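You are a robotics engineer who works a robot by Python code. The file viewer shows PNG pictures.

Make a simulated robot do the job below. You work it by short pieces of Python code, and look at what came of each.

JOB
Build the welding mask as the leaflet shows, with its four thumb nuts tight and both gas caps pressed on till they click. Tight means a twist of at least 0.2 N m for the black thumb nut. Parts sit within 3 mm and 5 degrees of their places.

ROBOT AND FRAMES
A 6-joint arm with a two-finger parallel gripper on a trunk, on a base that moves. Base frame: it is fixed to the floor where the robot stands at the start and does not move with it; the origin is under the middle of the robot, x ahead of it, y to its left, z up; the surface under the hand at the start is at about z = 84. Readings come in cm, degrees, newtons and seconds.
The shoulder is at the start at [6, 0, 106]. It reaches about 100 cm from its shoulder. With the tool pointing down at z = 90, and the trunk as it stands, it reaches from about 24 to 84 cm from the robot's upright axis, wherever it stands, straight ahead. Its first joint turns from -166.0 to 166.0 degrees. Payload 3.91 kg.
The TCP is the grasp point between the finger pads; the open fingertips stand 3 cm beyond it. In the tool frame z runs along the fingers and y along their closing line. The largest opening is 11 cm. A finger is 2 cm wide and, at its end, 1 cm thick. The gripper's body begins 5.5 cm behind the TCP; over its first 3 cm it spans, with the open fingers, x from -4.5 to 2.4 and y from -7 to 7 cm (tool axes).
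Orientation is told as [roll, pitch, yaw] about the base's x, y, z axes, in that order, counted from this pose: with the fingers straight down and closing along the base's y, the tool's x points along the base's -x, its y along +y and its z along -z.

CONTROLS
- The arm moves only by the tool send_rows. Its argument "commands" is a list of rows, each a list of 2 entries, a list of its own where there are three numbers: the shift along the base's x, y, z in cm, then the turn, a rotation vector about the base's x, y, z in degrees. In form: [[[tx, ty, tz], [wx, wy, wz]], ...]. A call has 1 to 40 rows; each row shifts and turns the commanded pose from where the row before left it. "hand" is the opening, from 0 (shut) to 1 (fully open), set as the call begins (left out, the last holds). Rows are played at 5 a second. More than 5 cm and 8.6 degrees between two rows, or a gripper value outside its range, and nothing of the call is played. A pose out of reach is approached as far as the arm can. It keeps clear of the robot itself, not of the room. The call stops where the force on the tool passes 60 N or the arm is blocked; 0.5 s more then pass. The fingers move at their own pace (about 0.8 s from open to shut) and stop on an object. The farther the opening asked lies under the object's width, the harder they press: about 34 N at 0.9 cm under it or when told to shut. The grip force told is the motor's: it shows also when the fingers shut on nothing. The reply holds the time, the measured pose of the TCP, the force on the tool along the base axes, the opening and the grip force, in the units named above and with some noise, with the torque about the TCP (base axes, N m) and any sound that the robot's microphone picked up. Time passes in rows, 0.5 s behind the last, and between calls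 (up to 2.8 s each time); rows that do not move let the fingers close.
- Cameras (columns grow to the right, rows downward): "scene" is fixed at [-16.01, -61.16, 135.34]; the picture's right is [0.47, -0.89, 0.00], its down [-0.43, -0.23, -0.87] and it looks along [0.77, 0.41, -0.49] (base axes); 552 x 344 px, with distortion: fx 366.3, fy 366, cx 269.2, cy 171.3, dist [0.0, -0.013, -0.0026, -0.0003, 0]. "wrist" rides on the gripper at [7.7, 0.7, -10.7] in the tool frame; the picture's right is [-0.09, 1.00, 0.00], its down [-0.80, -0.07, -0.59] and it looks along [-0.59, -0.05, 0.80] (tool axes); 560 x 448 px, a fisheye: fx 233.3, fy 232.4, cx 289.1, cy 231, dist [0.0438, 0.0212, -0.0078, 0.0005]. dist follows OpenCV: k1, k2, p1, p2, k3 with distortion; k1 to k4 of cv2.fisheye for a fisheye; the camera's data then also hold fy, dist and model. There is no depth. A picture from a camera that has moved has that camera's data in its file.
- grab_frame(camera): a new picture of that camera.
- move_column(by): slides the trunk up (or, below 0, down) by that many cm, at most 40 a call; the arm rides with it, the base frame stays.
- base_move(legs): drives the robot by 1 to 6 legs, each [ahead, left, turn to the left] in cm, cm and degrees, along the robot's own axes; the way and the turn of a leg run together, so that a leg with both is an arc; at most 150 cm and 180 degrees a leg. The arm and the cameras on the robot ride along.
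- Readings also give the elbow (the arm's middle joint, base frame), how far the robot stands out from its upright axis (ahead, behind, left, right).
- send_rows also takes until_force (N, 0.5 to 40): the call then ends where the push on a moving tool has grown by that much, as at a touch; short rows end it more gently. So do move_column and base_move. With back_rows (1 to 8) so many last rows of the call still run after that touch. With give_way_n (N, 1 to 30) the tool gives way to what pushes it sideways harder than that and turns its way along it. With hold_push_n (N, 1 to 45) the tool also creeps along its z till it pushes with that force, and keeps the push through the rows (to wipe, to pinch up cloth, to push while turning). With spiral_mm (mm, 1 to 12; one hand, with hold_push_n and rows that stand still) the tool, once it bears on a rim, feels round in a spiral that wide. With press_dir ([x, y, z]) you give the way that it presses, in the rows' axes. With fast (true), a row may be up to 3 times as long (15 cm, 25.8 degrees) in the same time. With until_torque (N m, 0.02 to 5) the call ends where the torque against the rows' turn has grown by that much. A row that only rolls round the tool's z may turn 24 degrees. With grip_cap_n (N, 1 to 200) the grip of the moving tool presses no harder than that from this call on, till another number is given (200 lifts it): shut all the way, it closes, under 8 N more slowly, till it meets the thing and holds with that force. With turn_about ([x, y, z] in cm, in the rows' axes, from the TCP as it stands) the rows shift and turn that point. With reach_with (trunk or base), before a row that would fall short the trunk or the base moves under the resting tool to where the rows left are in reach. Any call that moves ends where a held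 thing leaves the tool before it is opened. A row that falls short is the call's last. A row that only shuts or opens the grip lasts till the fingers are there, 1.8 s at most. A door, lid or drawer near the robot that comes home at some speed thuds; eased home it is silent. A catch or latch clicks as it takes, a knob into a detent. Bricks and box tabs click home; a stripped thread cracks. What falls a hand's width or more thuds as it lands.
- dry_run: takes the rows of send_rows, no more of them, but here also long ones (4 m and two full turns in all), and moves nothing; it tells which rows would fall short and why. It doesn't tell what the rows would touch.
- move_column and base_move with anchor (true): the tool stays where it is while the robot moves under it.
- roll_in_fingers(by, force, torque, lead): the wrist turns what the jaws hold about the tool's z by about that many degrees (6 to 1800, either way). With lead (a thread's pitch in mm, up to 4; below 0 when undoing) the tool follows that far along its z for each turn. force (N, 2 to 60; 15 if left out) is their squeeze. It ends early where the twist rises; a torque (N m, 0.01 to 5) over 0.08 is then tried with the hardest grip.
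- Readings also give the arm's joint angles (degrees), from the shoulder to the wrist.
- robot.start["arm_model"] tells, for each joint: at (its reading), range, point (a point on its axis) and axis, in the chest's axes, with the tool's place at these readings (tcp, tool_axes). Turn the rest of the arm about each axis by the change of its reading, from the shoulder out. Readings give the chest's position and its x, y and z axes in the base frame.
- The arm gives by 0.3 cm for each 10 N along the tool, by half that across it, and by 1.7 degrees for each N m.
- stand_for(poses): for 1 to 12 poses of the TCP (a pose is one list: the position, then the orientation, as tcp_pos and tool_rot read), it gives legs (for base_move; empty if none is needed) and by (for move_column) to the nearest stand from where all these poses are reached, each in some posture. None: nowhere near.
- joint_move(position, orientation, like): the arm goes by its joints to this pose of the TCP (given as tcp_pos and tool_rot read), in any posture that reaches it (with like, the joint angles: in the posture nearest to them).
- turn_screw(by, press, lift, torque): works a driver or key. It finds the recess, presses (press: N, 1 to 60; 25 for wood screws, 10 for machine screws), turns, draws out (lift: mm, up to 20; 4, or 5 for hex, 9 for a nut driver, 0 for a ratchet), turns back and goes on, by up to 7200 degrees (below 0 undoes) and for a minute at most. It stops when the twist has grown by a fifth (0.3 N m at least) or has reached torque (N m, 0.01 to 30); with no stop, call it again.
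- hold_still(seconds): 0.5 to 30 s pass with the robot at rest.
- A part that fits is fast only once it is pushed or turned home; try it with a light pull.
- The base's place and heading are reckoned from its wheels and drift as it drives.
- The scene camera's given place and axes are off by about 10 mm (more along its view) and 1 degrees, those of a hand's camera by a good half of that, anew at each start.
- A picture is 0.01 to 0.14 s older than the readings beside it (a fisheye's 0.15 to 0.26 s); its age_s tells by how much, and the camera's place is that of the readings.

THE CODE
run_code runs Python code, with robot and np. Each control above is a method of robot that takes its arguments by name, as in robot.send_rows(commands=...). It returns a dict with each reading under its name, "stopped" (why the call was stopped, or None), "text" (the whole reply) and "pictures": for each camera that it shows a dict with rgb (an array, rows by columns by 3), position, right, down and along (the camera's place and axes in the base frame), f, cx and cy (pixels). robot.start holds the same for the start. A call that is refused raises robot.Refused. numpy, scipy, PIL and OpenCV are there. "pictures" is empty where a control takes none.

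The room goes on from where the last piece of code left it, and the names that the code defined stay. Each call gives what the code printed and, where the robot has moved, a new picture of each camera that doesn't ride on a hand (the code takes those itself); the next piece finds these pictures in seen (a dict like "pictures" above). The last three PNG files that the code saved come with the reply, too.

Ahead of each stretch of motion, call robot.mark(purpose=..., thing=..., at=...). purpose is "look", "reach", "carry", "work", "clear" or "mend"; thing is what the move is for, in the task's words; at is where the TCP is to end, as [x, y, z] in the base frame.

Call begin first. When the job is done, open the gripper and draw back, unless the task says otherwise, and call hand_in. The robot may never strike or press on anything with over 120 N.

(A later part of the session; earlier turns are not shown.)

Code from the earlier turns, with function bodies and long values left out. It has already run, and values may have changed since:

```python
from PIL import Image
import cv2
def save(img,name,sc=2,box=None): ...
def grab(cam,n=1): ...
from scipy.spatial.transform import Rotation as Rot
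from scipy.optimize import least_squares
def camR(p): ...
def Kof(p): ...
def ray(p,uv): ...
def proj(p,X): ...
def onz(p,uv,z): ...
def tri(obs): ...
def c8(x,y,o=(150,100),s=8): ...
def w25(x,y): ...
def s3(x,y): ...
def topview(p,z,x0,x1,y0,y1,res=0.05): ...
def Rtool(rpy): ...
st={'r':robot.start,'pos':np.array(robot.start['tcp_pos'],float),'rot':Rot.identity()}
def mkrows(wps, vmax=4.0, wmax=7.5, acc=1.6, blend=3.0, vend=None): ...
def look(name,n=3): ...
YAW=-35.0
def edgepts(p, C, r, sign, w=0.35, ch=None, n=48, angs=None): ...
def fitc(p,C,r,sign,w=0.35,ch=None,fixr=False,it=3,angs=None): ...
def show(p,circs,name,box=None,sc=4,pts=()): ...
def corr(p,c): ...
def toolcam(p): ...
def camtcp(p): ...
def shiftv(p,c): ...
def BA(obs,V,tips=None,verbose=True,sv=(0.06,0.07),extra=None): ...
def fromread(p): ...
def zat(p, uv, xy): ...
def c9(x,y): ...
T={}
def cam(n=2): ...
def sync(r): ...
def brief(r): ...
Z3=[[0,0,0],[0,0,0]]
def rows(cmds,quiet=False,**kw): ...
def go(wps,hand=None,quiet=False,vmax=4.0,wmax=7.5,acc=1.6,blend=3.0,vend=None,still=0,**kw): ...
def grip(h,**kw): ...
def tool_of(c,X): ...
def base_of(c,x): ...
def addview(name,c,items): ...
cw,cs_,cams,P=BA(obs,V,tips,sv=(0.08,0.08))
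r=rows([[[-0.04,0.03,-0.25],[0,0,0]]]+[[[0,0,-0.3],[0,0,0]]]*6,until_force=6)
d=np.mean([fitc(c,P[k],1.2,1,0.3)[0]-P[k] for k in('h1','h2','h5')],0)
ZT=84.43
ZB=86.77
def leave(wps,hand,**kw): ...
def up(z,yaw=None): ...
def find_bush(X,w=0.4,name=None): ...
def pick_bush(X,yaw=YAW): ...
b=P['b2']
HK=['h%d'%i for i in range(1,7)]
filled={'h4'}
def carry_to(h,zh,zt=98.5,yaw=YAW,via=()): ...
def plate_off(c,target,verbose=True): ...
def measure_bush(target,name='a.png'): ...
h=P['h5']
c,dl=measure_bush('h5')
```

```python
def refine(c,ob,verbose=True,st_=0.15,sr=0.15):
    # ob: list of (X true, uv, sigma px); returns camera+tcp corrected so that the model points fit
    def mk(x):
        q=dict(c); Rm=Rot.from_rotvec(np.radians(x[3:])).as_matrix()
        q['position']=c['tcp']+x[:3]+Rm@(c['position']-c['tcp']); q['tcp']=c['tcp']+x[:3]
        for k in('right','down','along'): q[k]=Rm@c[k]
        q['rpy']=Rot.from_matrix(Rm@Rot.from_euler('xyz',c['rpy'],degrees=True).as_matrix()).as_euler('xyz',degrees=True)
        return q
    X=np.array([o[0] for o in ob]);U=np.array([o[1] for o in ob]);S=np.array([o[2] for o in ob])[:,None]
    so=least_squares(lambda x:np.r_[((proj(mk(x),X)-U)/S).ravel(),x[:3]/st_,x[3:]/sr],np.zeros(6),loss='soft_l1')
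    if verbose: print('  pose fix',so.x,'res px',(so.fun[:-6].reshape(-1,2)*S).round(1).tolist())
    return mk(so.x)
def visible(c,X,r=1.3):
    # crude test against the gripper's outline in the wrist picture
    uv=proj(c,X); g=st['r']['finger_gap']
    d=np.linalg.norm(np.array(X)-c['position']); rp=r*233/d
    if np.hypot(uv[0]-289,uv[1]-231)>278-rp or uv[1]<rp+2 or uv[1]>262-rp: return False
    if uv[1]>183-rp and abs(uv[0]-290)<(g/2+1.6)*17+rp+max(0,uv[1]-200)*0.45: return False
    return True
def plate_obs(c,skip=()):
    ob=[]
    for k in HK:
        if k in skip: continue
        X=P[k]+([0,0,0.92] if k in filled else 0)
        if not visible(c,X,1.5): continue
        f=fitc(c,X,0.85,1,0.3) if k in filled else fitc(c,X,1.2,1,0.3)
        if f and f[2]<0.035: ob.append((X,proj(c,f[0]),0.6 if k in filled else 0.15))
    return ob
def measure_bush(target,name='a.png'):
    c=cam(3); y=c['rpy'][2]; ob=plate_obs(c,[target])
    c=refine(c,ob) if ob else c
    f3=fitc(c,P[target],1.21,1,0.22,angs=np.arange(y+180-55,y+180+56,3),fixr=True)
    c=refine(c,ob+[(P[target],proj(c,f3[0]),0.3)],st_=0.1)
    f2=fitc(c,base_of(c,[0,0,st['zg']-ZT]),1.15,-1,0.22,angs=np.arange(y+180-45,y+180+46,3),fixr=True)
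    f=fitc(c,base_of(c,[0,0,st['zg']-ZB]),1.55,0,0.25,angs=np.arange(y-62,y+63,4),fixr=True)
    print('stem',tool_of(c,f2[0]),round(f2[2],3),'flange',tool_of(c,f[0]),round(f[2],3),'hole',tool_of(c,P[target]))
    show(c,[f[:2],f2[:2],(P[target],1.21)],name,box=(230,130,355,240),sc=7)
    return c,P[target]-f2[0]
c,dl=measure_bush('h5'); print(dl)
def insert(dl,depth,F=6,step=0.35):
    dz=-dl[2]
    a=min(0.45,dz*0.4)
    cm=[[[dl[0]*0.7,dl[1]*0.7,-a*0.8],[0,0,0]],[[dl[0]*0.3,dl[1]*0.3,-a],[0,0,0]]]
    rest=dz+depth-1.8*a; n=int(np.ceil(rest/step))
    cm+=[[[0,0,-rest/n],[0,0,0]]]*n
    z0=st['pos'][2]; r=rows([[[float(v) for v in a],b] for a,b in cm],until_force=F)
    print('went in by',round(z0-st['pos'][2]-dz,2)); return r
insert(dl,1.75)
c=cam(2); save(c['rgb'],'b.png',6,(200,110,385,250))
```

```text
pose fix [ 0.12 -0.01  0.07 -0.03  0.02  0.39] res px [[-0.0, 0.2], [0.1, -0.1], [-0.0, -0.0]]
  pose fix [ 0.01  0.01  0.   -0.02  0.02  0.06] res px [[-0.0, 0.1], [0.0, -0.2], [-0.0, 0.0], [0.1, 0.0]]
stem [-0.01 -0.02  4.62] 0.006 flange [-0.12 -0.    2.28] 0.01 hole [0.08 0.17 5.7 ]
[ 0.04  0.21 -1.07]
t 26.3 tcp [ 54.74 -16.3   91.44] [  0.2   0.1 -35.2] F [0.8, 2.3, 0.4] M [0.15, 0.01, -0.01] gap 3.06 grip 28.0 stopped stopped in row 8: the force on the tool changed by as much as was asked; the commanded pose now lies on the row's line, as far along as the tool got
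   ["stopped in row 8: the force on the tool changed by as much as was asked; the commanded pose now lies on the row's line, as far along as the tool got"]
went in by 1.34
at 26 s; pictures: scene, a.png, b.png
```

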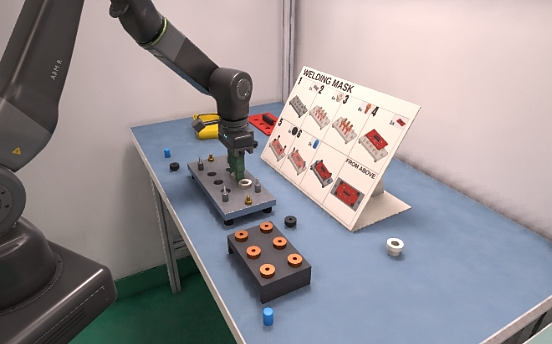

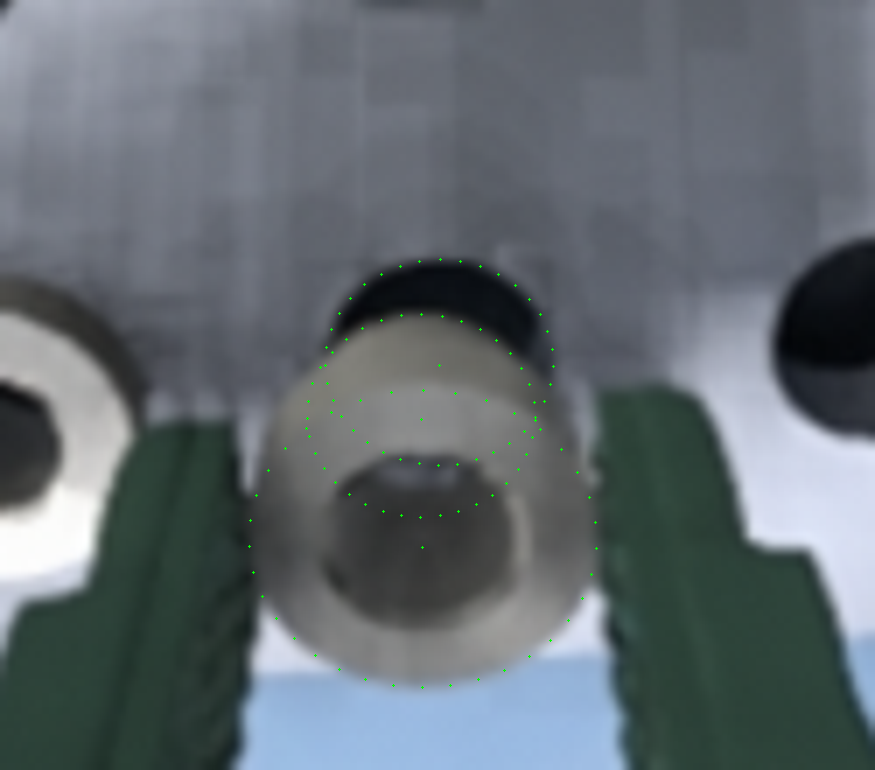

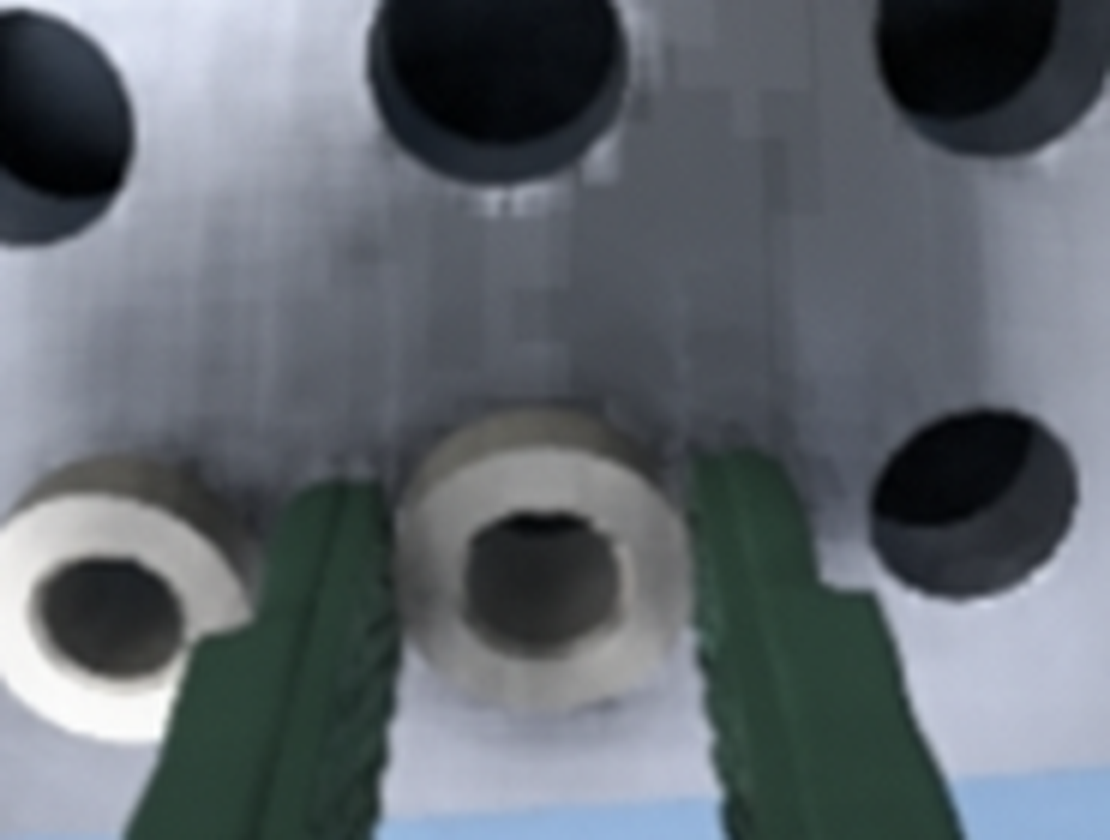

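```python
filled.add('h5')
SC=cams['S0']
Hs=np.array([P[k] for k in HK]); cen=Hs.mean(0)
ev=(Hs[2]+Hs[5]-Hs[0]-Hs[3]); ev/=np.linalg.norm(ev); eu=np.array([ev[1],-ev[0],0])
def UV(X): return np.array([(X-cen)@eu,(X-cen)@ev,X[2]])
def XY(u,v,z): X=cen+u*eu+v*ev; return np.array([X[0],X[1],z])
A=onz(SC,s3(781,470),ZT);B=onz(SC,s3(1056,693),ZT); e=(A-B)/np.linalg.norm(A-B)
LF=[A,B]
for P0,uv in((A,s3(911,198)),(B,s3(1263,319))):
    d=ray(SC,uv); t=((P0-SC['position'])@e)/(d@e); LF.append(SC['position']+t*d)
print([UV(x) for x in LF],UV(P['b3']),UV(onz(cams['W0'],w25(347,480),ZT)))
b=P['b3']
robot.mark(purpose='reach',thing='white bush',at=[b[0],b[1],89.05])
leave([up(97.5,YAW),(XY(7,-37,97.5),YAW),([b[0],b[1],95],YAW),([b[0],b[1],93],YAW)],0.34,blend=6)
X,c=find_bush(b,name='a.png'); save(c['rgb'],'b.png',2)
```

```text
[array([16.56, 14.53, 84.43]), array([ 17.66, -28.01,  84.43]), array([ 31.51,  14.92, 110.25]), array([ 32.36, -27.63, 110.51])] [ 20.53 -37.57  86.77] [ 17.33 -28.25  84.43]
t 31.6 tcp [ 47.89 -57.58  93.  ] [ -0.1  -0.3 -34.8] F [-0.3, 0.0, -0.5] M [-0.05, -0.01, -0.02] gap 3.74 grip 0.0 stopped None
   ['mean force: [-0.07, 0.04, -0.14]']
bore (array([ 48.13, -57.52,  86.77]), np.float64(0.8636144427447939), np.float64(0.021209505007362017)) flange (array([ 48.19, -57.52,  86.77]), np.float64(1.5996903379684781), np.float64(0.005656018811182495)) tool [-0.13  0.19  6.23]
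at 32 s; pictures: scene, a.png, b.png
```

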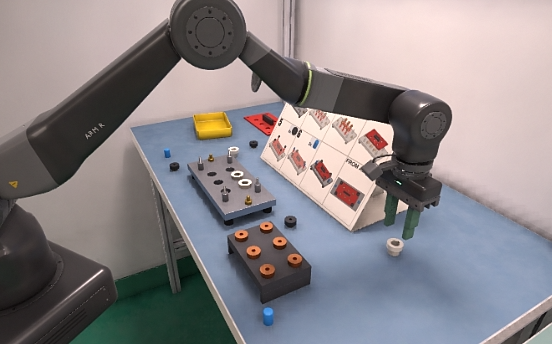

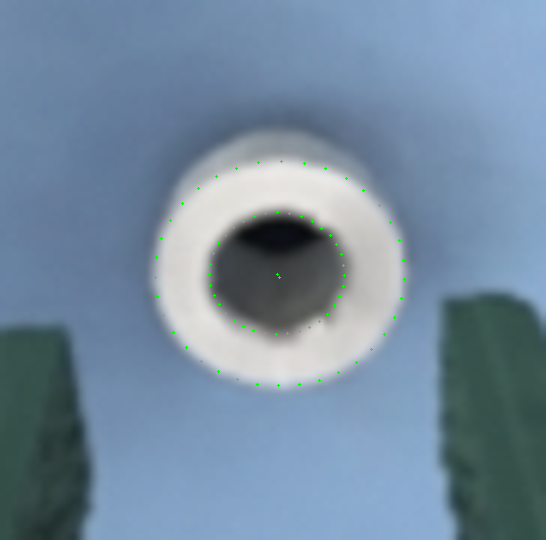

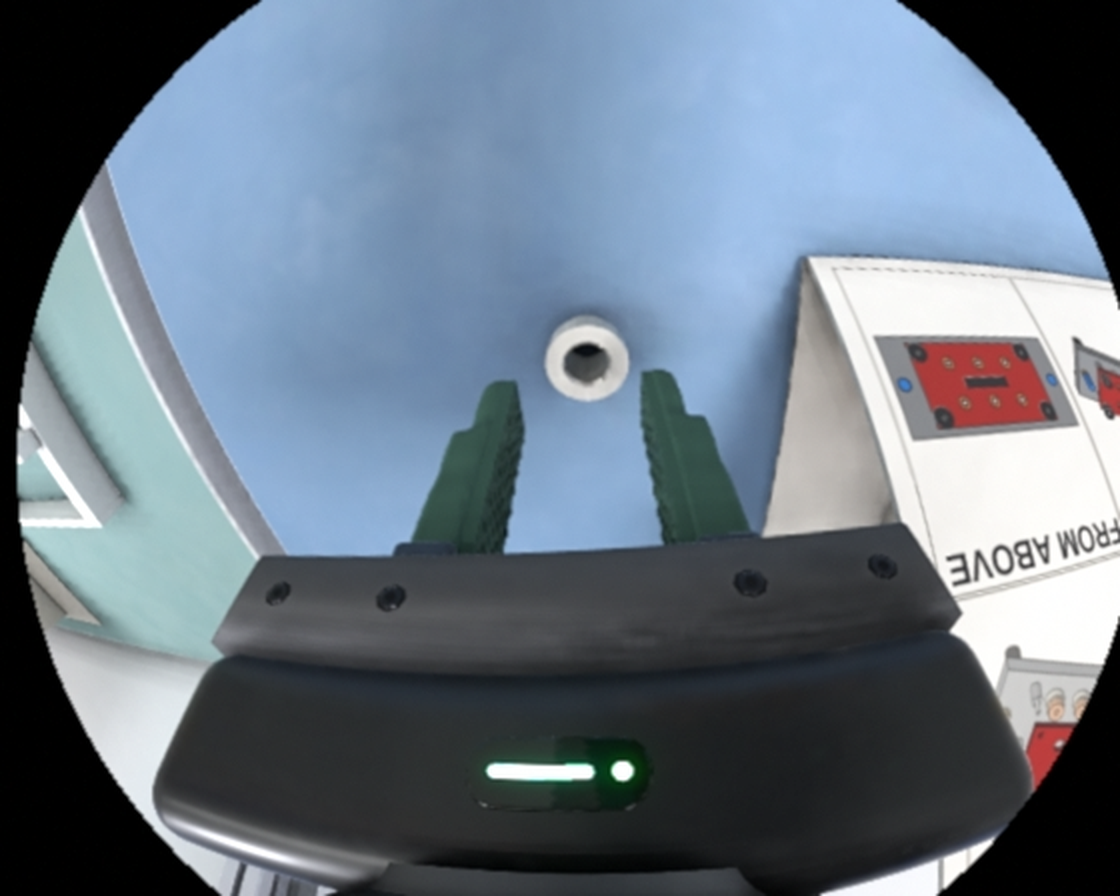

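```python
def leafview(c,name,s0=0,s1=1,t0=0,t1=1,res=0.02):
    A,B,TA,TB=LF; w=np.linalg.norm(B-A); hh=np.linalg.norm(TA-A)
    s=np.linspace(s0,s1,int((s1-s0)*w/res)); t=np.linspace(t1,t0,int((t1-t0)*hh/res))
    S,Tt=np.meshgrid(s,t); X=A+S[...,None]*(B-A)+Tt[...,None]*(TA-A)
    uv=proj(c,X.reshape(-1,3)).astype(np.float32)
    Image.fromarray(cv2.remap(c['rgb'],uv[:,0].reshape(S.shape),uv[:,1].reshape(S.shape),cv2.INTER_CUBIC)).save(name)
c=cam(5); leafview(c,'b.png',0.5,1,0,0.5)
def pick_bush(X,yaw=YAW):
    go([([X[0],X[1],91.0],yaw),([X[0],X[1],89.05],yaw)],vmax=1.6,vend=0.8,quiet=True,hand=0.41)
    r=grip(0.2); st['zg']=st['pos'][2]; return r
pick_bush(np.array([48.14,-57.52]))
h=P['h6']; robot.mark(purpose='carry',thing='white bush',at=[h[0],h[1],91.4])
go([up(95,None),(XY(6,-37,98.5),YAW),([h[0],h[1],98.5],YAW),([h[0],h[1],93.9],YAW)],still=2,blend=5,vend=1.0)
c,dl=measure_bush('h6'); print(dl)
```

```text
t 33.9 tcp [ 48.12 -57.65  89.12] [ -0.1   0.  -35. ] F [0.0, -0.1, -1.0] M [0.0, -0.03, -0.04] gap 3.06 grip 31.3 stopped None
   ['mean force: [0.2, 0.24, 0.03]']
t 39.0 tcp [ 57.38 -12.35  93.89] [  0.    0.  -35.1] F [-0.3, 1.5, -0.5] M [0.02, -0.02, -0.01] gap 3.06 grip 31.3 stopped None
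   ['mean force: [-0.06, -0.06, -0.37]']
  pose fix [-0.05 -0.16  0.12 -0.01  0.02 -0.  ] res px [[-0.0, -0.0], [-0.0, -0.0], [0.0, 0.0], [0.3, 0.2]]
  pose fix [-0.    0.    0.01  0.02 -0.02  0.  ] res px [[0.0, -0.0], [-0.0, -0.0], [-0.0, 0.0], [0.4, 0.2], [0.2, 0.1]]
stem [0.06 0.01 4.69] 0.004 flange [-0.06  0.    2.35] 0.009 hole [-0.17  0.07  5.78]
[ 0.21 -0.08 -1.09]
at 39 s; pictures: scene, b.png, a.png
```

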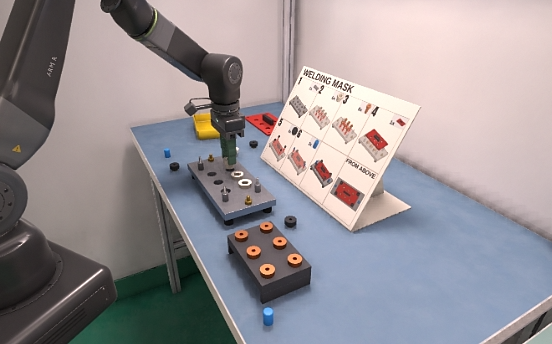

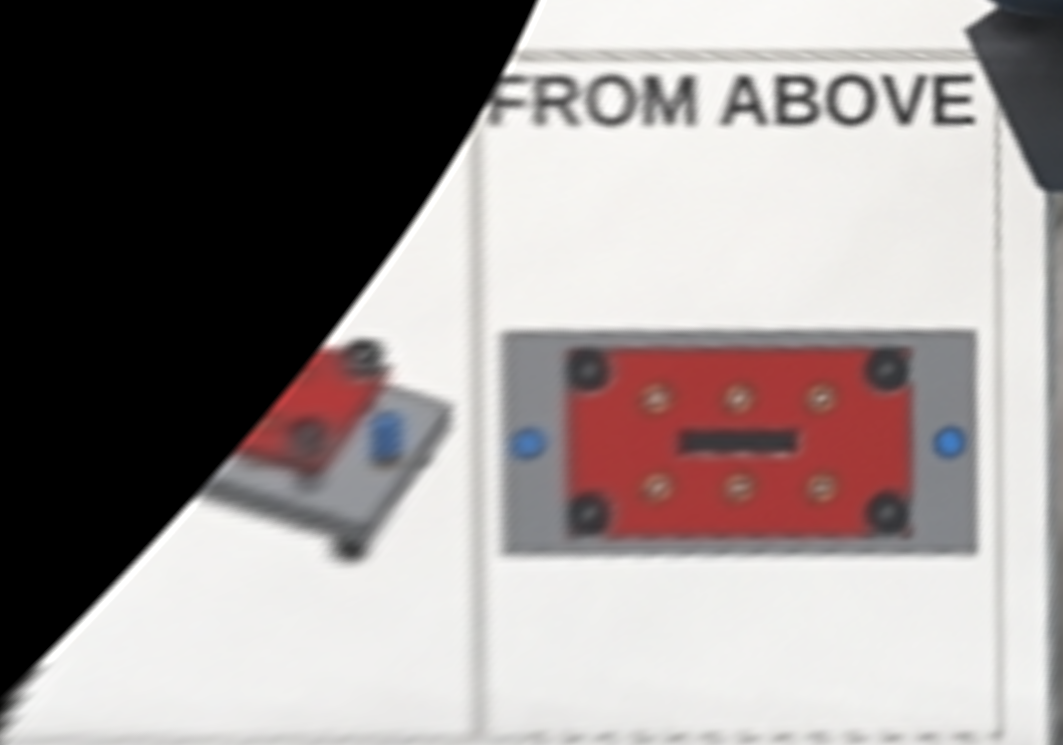

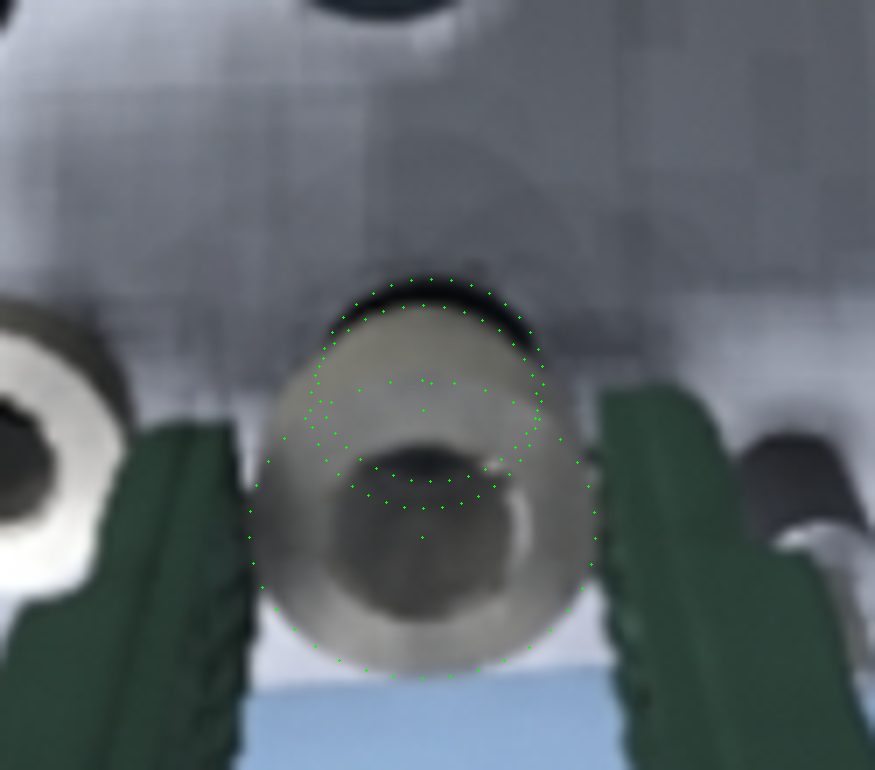

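```python
insert(dl,1.75)
c=cam(2); save(c['rgb'],'b.png',2.5)
```

```text
t 40.5 tcp [ 57.46 -12.63  92.89] [  0.1   0.1 -35.1] F [0.2, 1.8, 0.5] M [0.09, -0.03, 0.02] gap 3.06 grip 32.0 stopped stopped in row 5: the force on the tool changed by as much as was asked; the commanded pose now lies on the row's line, as far along as the tool got
   ["stopped in row 5: the force on the tool changed by as much as was asked; the commanded pose now lies on the row's line, as far along as the tool got"]
went in by -0.1
at 40 s; pictures: scene, b.png
```

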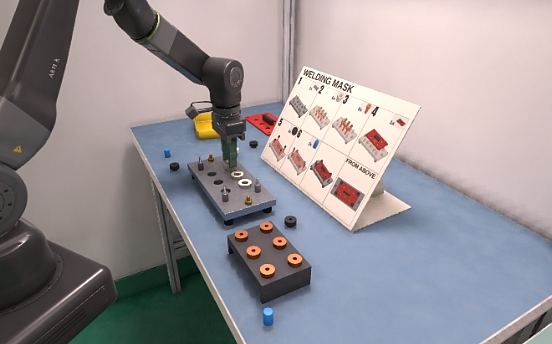

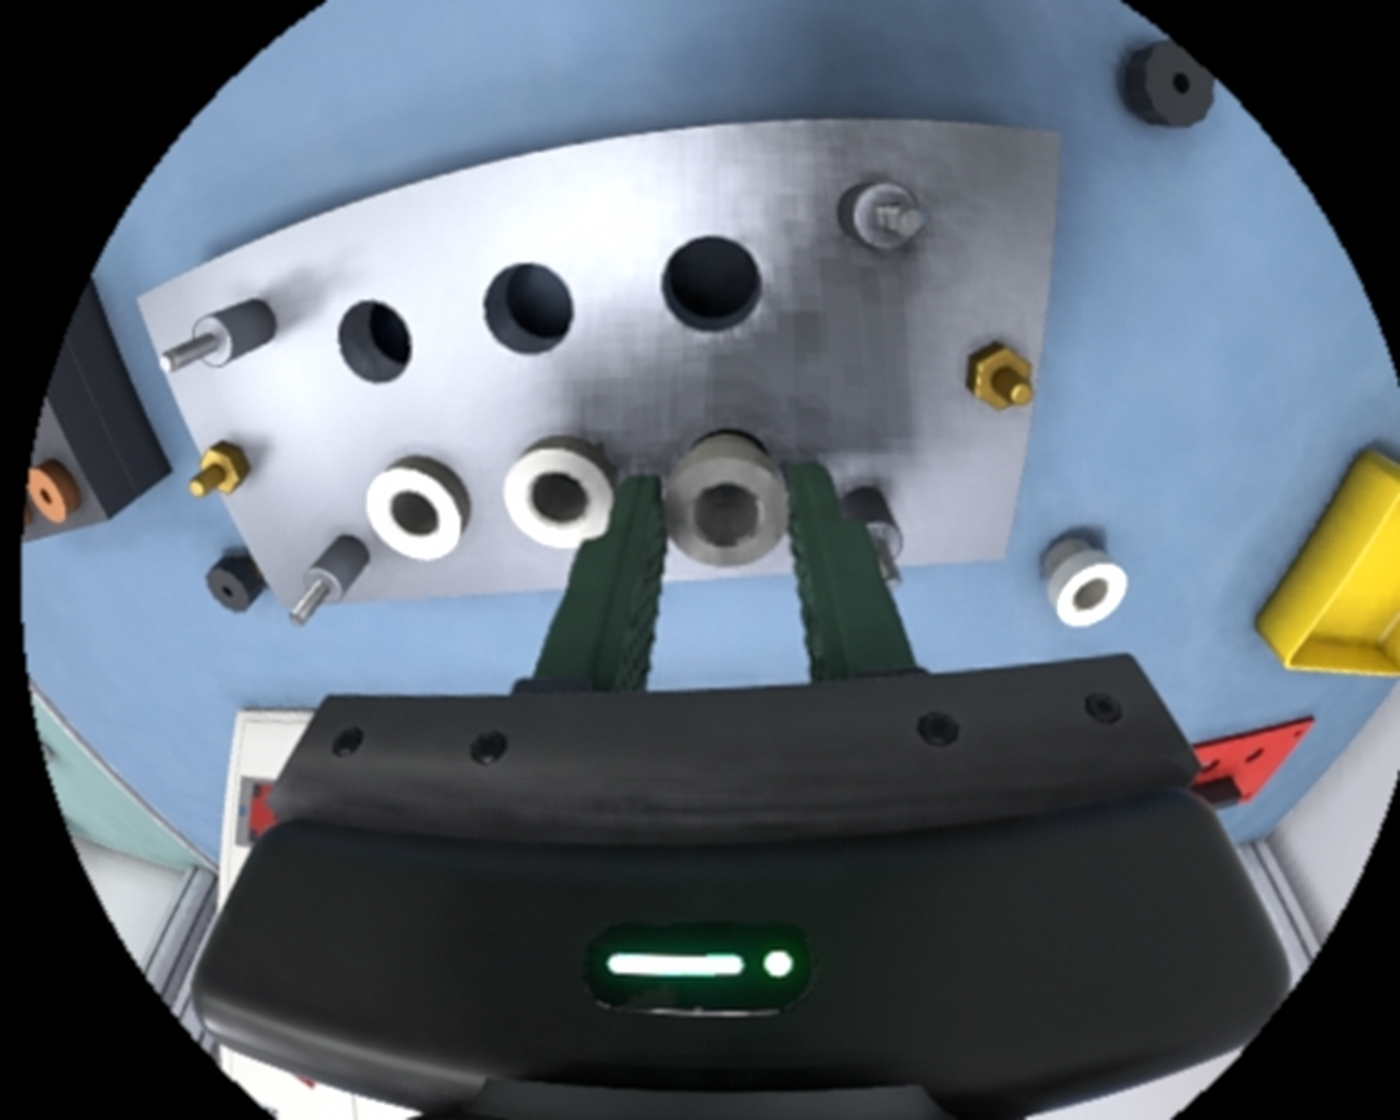

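```python
c=cam(3); c=refine(c,plate_obs(c,['h6'])); print(tool_of(c,P['h6']),c['tcp'],st['r']['tcp_pos'])
show(c,[(P['h6'],1.21),(base_of(c,[0.06,0.01,4.69]),1.15)],'a.png',box=(250,150,335,240),sc=10)
```

```text
pose fix [ 0.06 -0.05  0.13 -0.    0.01 -0.01] res px [[-0.0, -0.0], [-0.0, -0.0], [0.0, 0.0], [0.4, 0.3]]
[0.08 0.09 4.79] [ 57.52 -12.68  93.03] [57.79, -12.64, 92.93]
at 40 s; pictures: a.png
```

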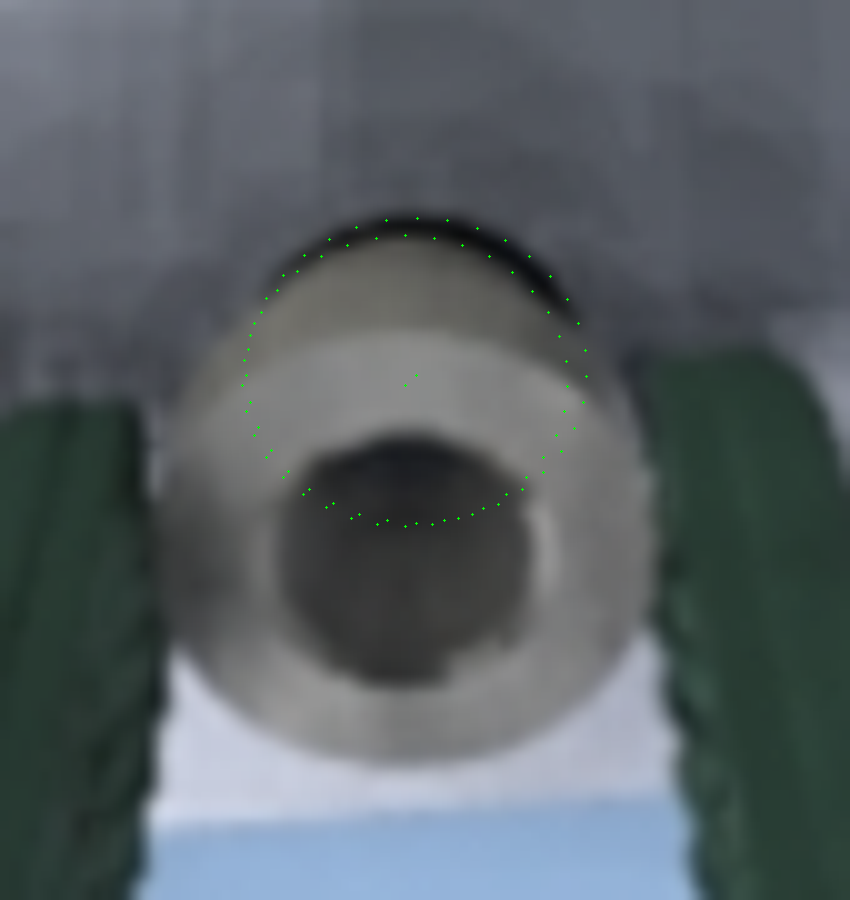

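```python
d=Rtool(c['rpy'])@np.array([0.06,0.09,0])
r=rows([[[float(d[0]),float(d[1]),0.04],[0,0,0]]]+[[[0,0,-0.2],[0,0,0]]]+[[[0,0,-0.32],[0,0,0]]]*5,until_force=6)
c=cam(3); c=refine(c,plate_obs(c,['h6'])); print(tool_of(c,P['h6']),c['tcp'],st['r']['tcp_pos'])
save(c['rgb'],'b.png',6,(200,110,385,250))
```

```text
t 42.7 tcp [ 57.6  -12.49  91.42] [  0.1   0.1 -35.1] F [-1.4, 1.9, 0.7] M [0.08, 0.05, 0.0] gap 3.06 grip 31.2 stopped stopped in row 7: the force on the tool changed by as much as was asked; the commanded pose now lies on the row's line, as far along as the tool got
   ["stopped in row 7: the force on the tool changed by as much as was asked; the commanded pose now lies on the row's line, as far along as the tool got"]
  pose fix [-0.11 -0.1   0.14 -0.01  0.03  0.04] res px [[-0.0, -0.0], [-0.0, 0.0], [-0.0, -0.0], [0.5, 0.3]]
[0.02 0.04 3.33] [ 57.49 -12.59  91.56] [57.65, -12.49, 91.39]
at 43 s; pictures: scene, b.png
```

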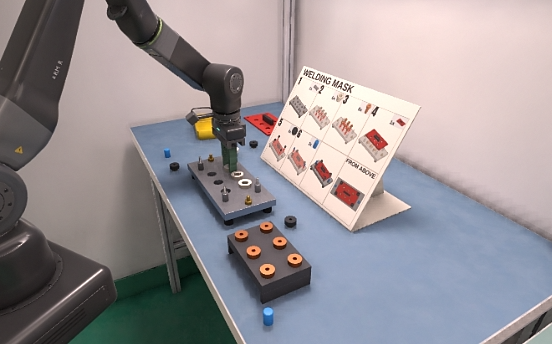

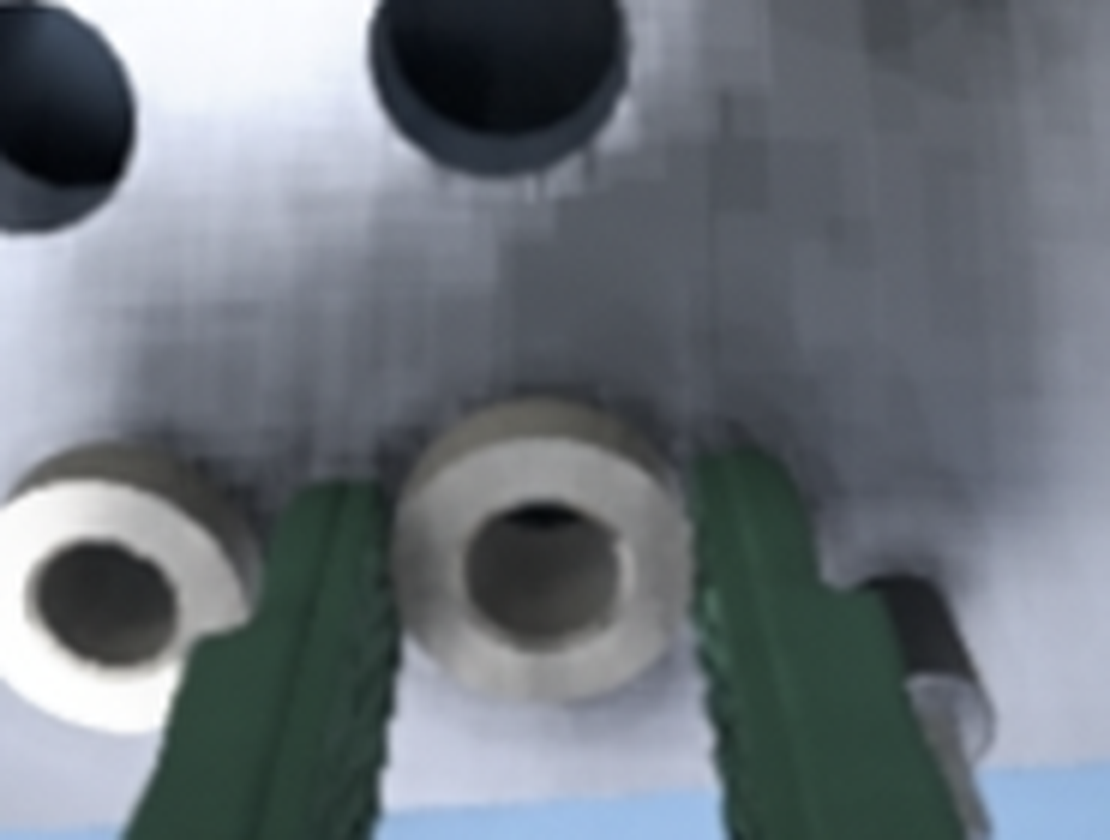

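```python
filled.add('h6')
b=P['b4']; Y2=-125.0
robot.mark(purpose='reach',thing='white bush',at=[b[0],b[1],89.05])
leave([up(97,YAW),([b[0],b[1],98],Y2)],0.34,blend=3)
X,c=find_bush(b,name='a.png'); L1=cam(4); save(L1['rgb'],'b.png',2.5); print(st['r']['joint angles'])
```

```text
t 47.1 tcp [71.47 -4.95 97.97] [  -0.1   -0.3 -125. ] F [0.0, -0.3, 0.6] M [-0.02, 0.01, -0.02] gap 3.79 grip 0.1 stopped None
   ['mean force: [-0.39, -0.13, 0.08]']
bore (array([71.53, -4.64, 86.77]), np.float64(0.8612207785533909), np.float64(0.020470898433679274)) flange (array([71.53, -4.66, 86.77]), np.float64(1.5881171740367885), np.float64(0.004749899474696395)) tool [ 0.34 -0.12 11.2 ]
[-1.3, 55.4, 0.0, 53.0, -0.2, 71.7, 126.4]
at 47 s; pictures: scene, a.png, b.png
```

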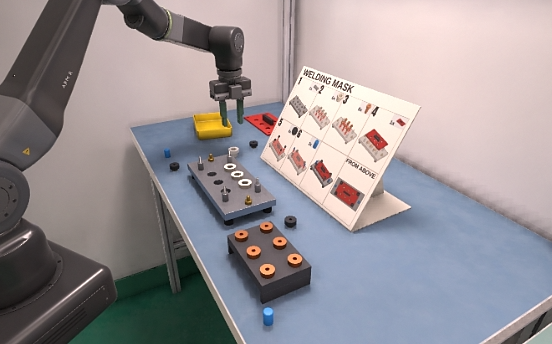

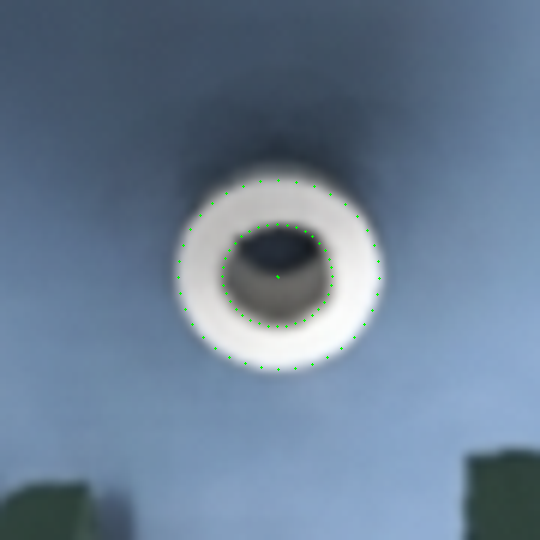

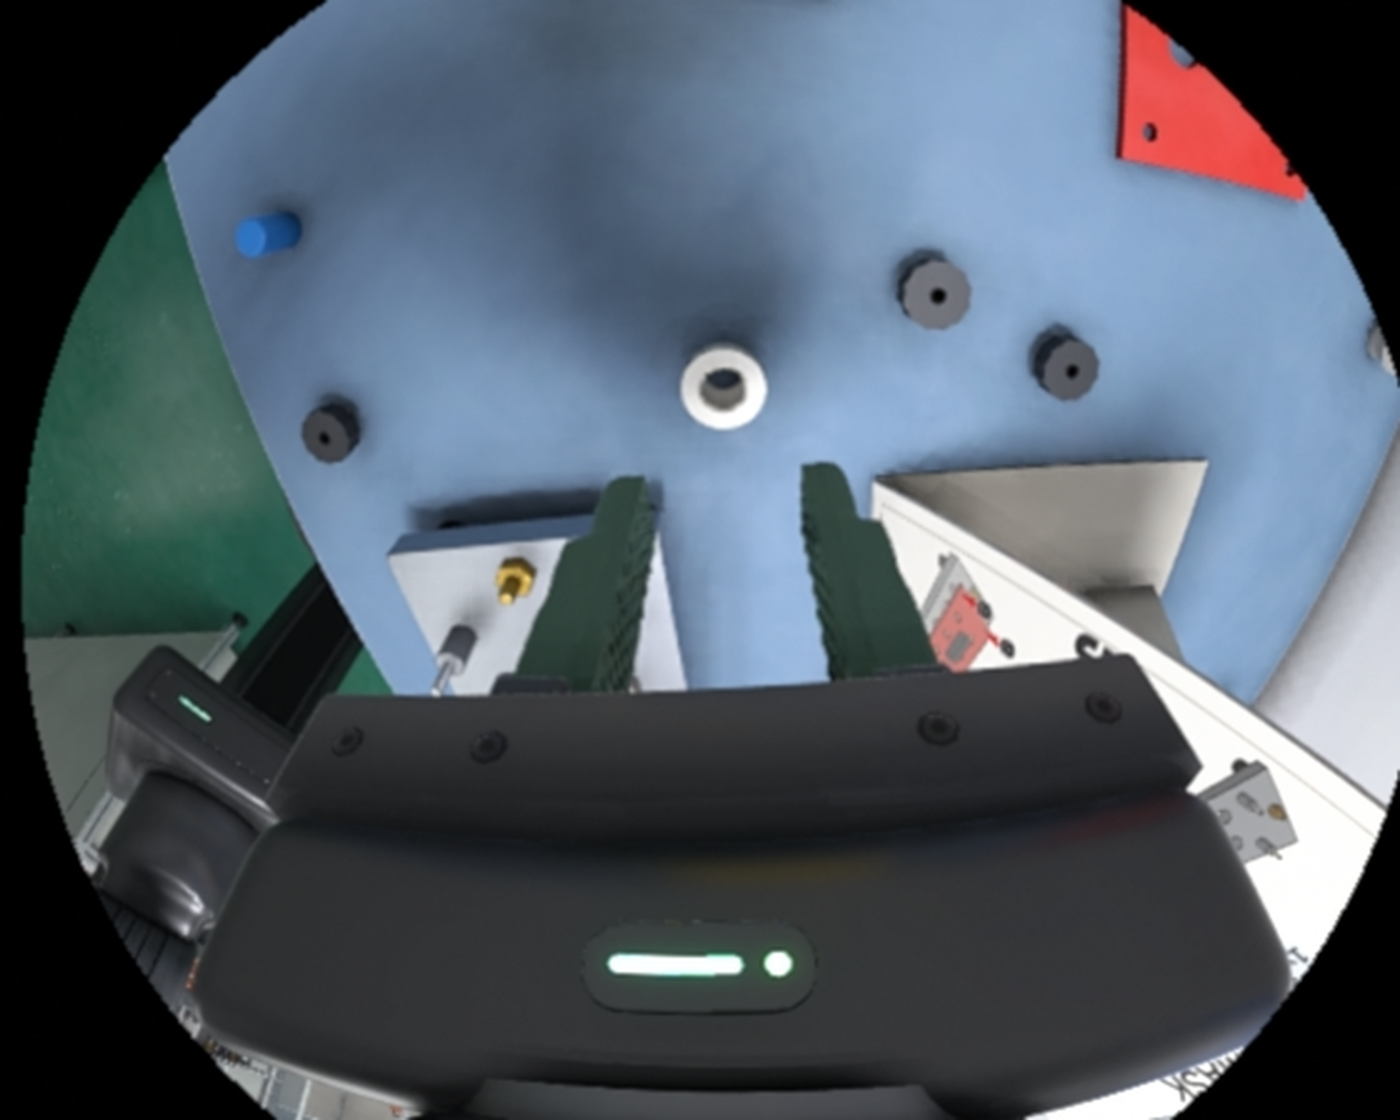

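```python
for k,uv,z in(('n3',(938,296),86.2),('n4',(1071,371),86.2),('n2',(324,438),86.2),('b5',(1378,345),85.2),('redc',(1121,157),84.8),('redc2',(1305,198),84.8),('redh',(1150,132),84.8),('lfb',(1207,461),84.5),('back',(1255,700),84.4),('back2',(1395,425),84.4),('cap2',(250,237),86.8)):
    T[k]=onz(L1,w25(*uv),z); print(k,T[k],UV(T[k]))
save(L1['rgb'],'a.png',10,(480,100,560,190))
def topuv(p,z,u0,u1,v0,v1,res=0.08):
    U,Vv=np.meshgrid(np.arange(u1,u0,-res),np.arange(v1,v0,-res),indexing='ij')
    X=cen+U.reshape(-1,1)*eu+Vv.reshape(-1,1)*ev; X[:,2]=z
    uv=proj(p,X).astype(np.float32)
    im=cv2.remap(p['rgb'],uv[:,0].reshape(U.shape),uv[:,1].reshape(U.shape),cv2.INTER_CUBIC).copy()
    for u in range(int(np.ceil(u0/10))*10,int(u1),10):
        for v in range(int(np.ceil(v0/10))*10,int(v1),10):
            q=(int((v1-v)/res),int((u1-u)/res)); cv2.circle(im,q,2,(255,255,0),-1); cv2.putText(im,f'{u},{v}',(q[0]+3,q[1]-3),0,0.35,(255,255,0),1)
    return im
Image.fromarray(topuv(L1,ZT,-20,60,-50,60)).save('b.png')
Image.fromarray(topuv(SC,ZT,-20,60,-50,60)).save('c.png')
print(UV(np.array([0,0,0.])))
```

```text
n3 [80.17 -6.79 86.2 ] [17.85 22.49 86.2 ]
n4 [ 83.53 -12.73  86.2 ] [24.01 19.55 86.2 ]
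n2 [56.56  6.13 86.2 ] [-8.91 19.52 86.2 ]
b5 [102.67 -22.85  85.2 ] [45.49 22.25 85.2 ]
redc [90.32 -6.62 84.8 ] [26.06 28.46 84.8 ]
redc2 [ 99.39 -12.82  84.8 ] [37.05 28.58 84.8 ]
redh [92.13 -6.37 84.8 ] [27.39 29.7  84.8 ]
lfb [ 89.54 -23.18  84.5 ] [34.93 14.45 84.5 ]
back [ 90.93 -51.4   84.4 ] [52.26 -7.86 84.4 ]
back2 [104.96 -30.48  84.4 ] [51.74 17.32 84.4 ]
cap2 [62.25 13.74 86.8 ] [-8.61 29.01 86.8 ]
[-51.7  -17.97   0.  ]
at 47 s; pictures: a.png, b.png, c.png
```

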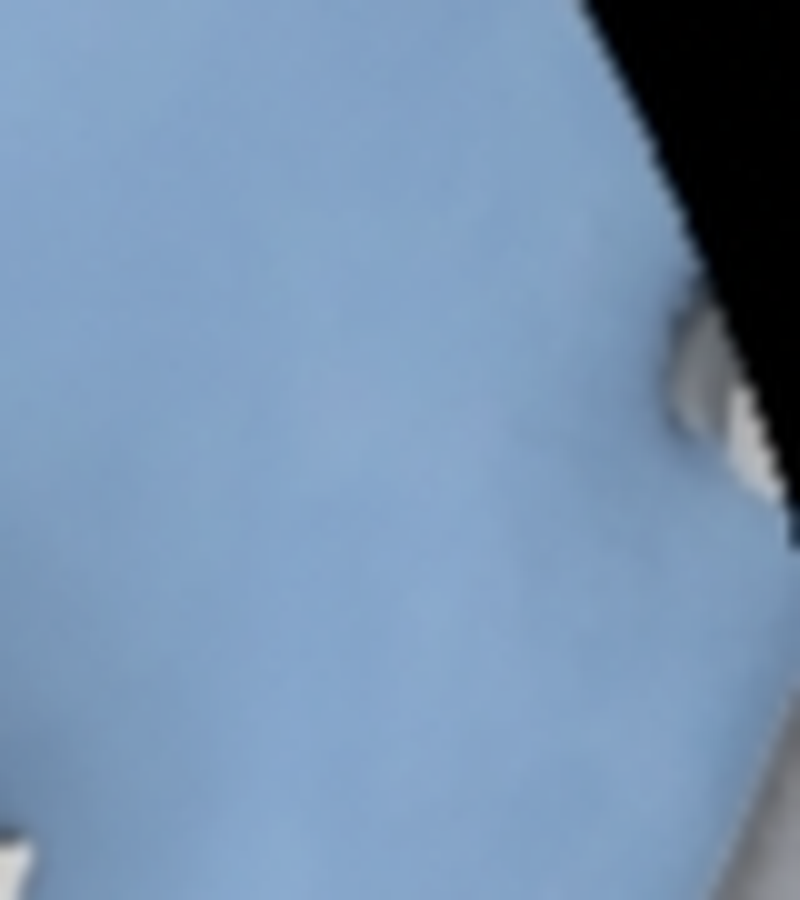

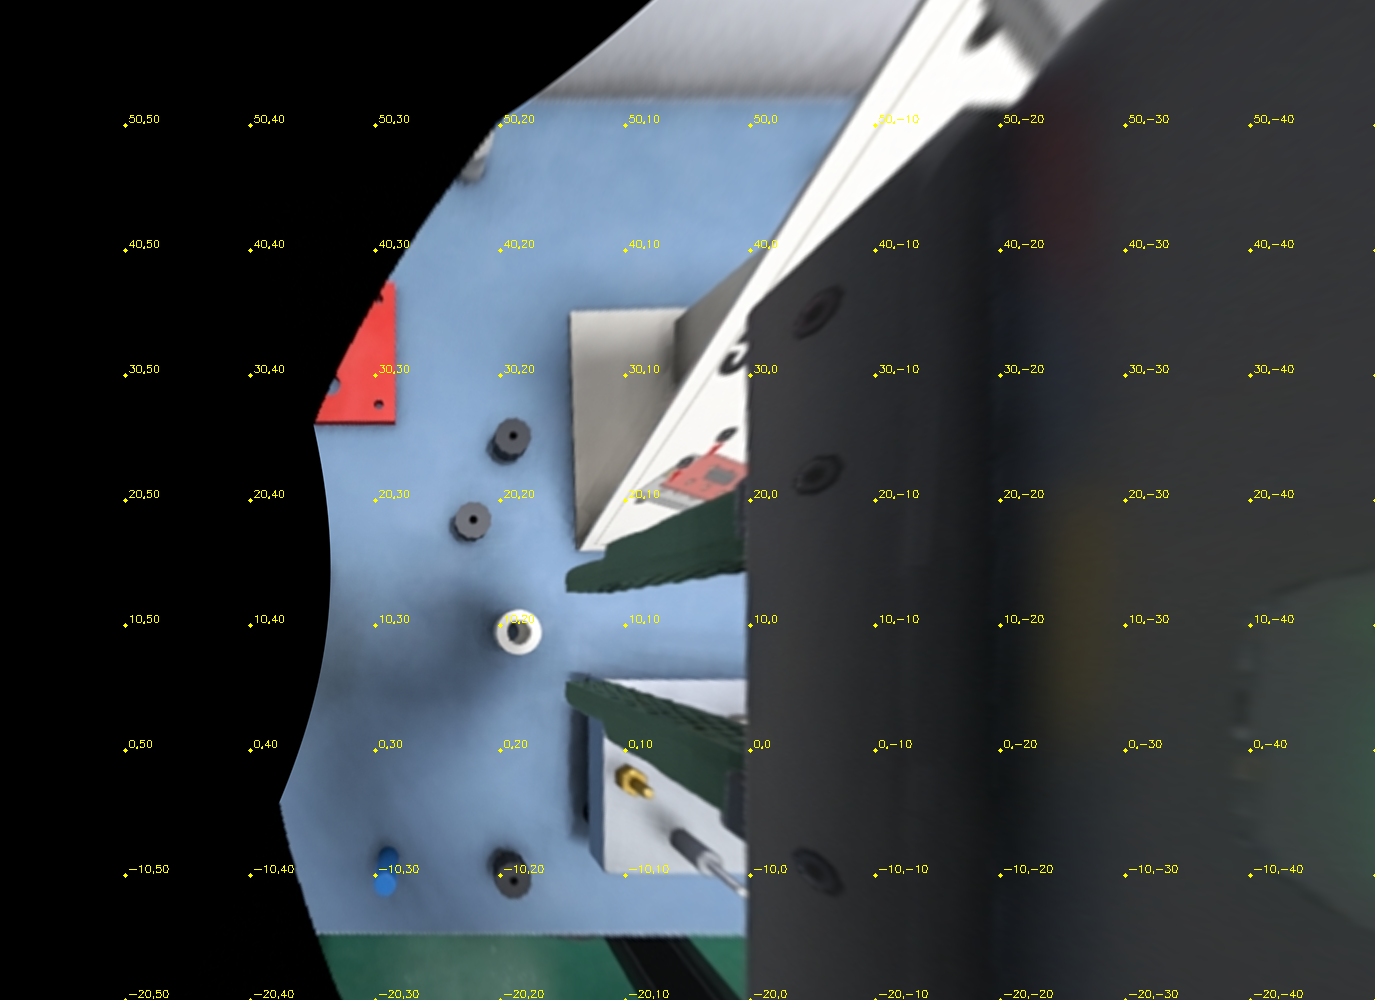

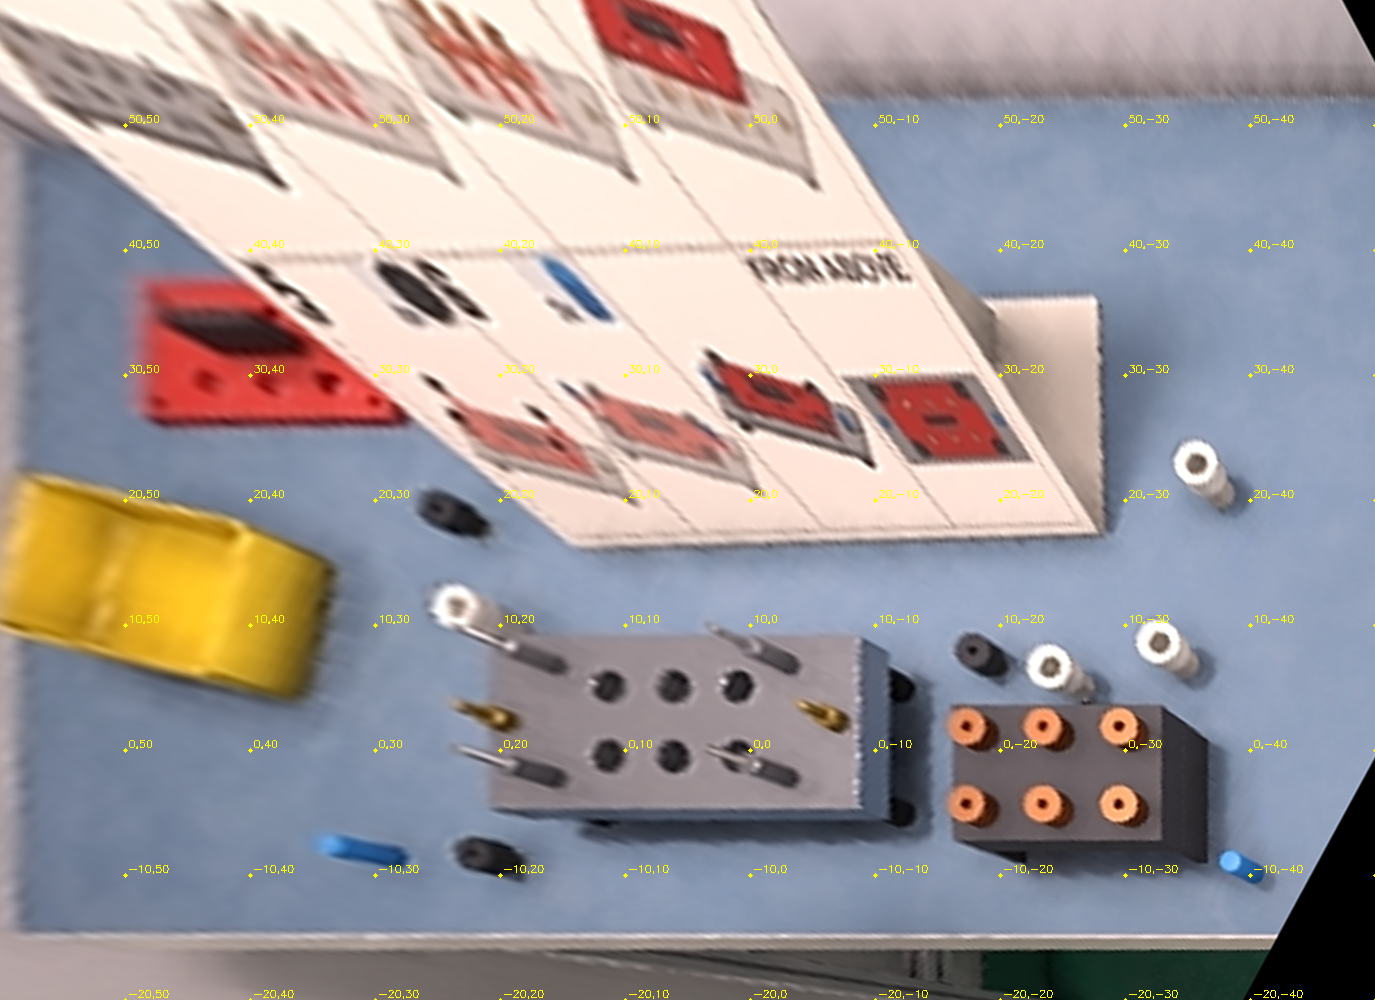

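```python
go([([71.45,-4.75,92.5],Y2)],hand=0.41,vmax=2.5,vend=1.0,still=2)
X,c=find_bush([71.5,-4.7],name='a.png'); L2=c; print(st['r']['tcp_pos'])
```

```text
t 48.4 tcp [71.41 -4.74 92.56] [  -0.     0.1 -125.1] F [-0.2, -1.0, -0.8] M [-0.01, -0.01, -0.01] gap 4.48 grip 0.1 stopped None
   ['mean force: [-0.21, -0.1, -0.29]']
bore (array([71.53, -4.67, 86.77]), np.float64(0.8639136273336485), np.float64(0.02264662430697917)) flange (array([71.54, -4.68, 86.77]), np.float64(1.6042714307543526), np.float64(0.004012314398448735)) tool [0.12 0.06 5.79]
[71.44, -4.88, 92.41]
at 48 s; pictures: scene, a.png
```

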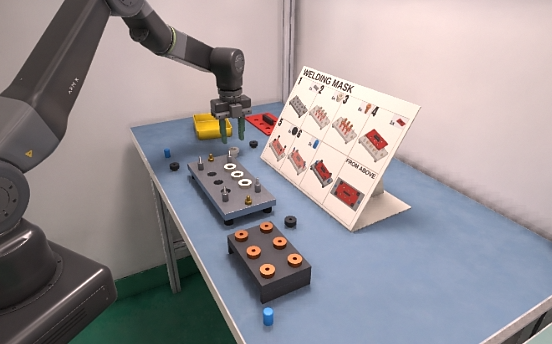

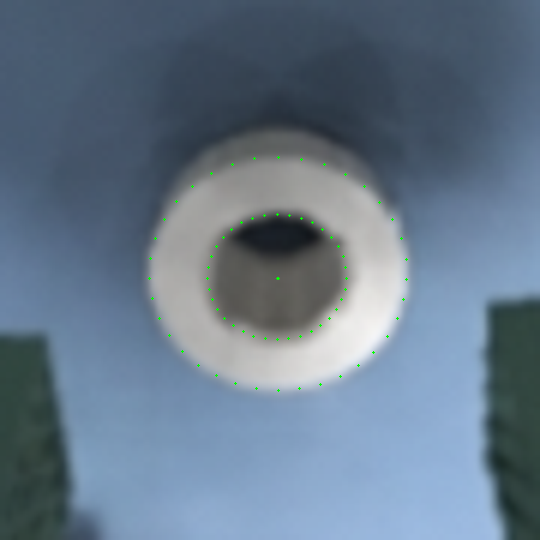

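```python
pick_bush(np.array([71.53,-4.68]),Y2)
h=P['h3']+0.3*ev; robot.mark(purpose='carry',thing='white bush',at=[h[0],h[1],91.4])
carry_to(h,93.8,yaw=Y2)
c=cam(3); save(c['rgb'],'b.png',2.5); print(st['r']['tcp_pos'])
def arcfit(c,X,r,sign,half,w=0.25,far=False,fixr=True,ch=None):
    y=c['rpy'][2]+(0 if far else 180)
    return fitc(c,X,r,sign,w,ch=ch,angs=np.arange(y-half,y+half+1,3),fixr=fixr)
f3=arcfit(c,h-[0,0,0.1],1.21,1,55,0.3); f2=arcfit(c,base_of(c,[0,0,st['zg']+0.1-ZT]),1.15,-1,45,0.22)
print(tool_of(c,f3[0]),f3[2],tool_of(c,f2[0]),f2[2],f3[0]-P['h3'])
show(c,[f2[:2],f3[:2]],'a.png',box=(230,130,355,240),sc=7)
```

```text
t 50.4 tcp [71.53 -4.7  89.02] [  -0.     0.2 -125. ] F [-0.1, 0.0, 0.3] M [-0.01, 0.0, 0.01] gap 3.06 grip 30.6 stopped None
   ['mean force: [-0.11, -0.06, 0.13]']
t 53.2 tcp [53.58 -9.35 93.84] [  -0.    -0.1 -125. ] F [-0.2, 0.4, -0.7] M [0.02, 0.01, 0.01] gap 3.06 grip 29.8 stopped None
   ['mean force: [-0.34, -0.1, -0.49]']
[53.49, -9.55, 93.55]
[-0.19 -0.04  5.71] 0.008867109678203366 [ 0.05 -0.    4.69] 0.0028438789088893746 [ 0.15  0.09 -0.1 ]
at 53 s; pictures: scene, b.png, a.png
```

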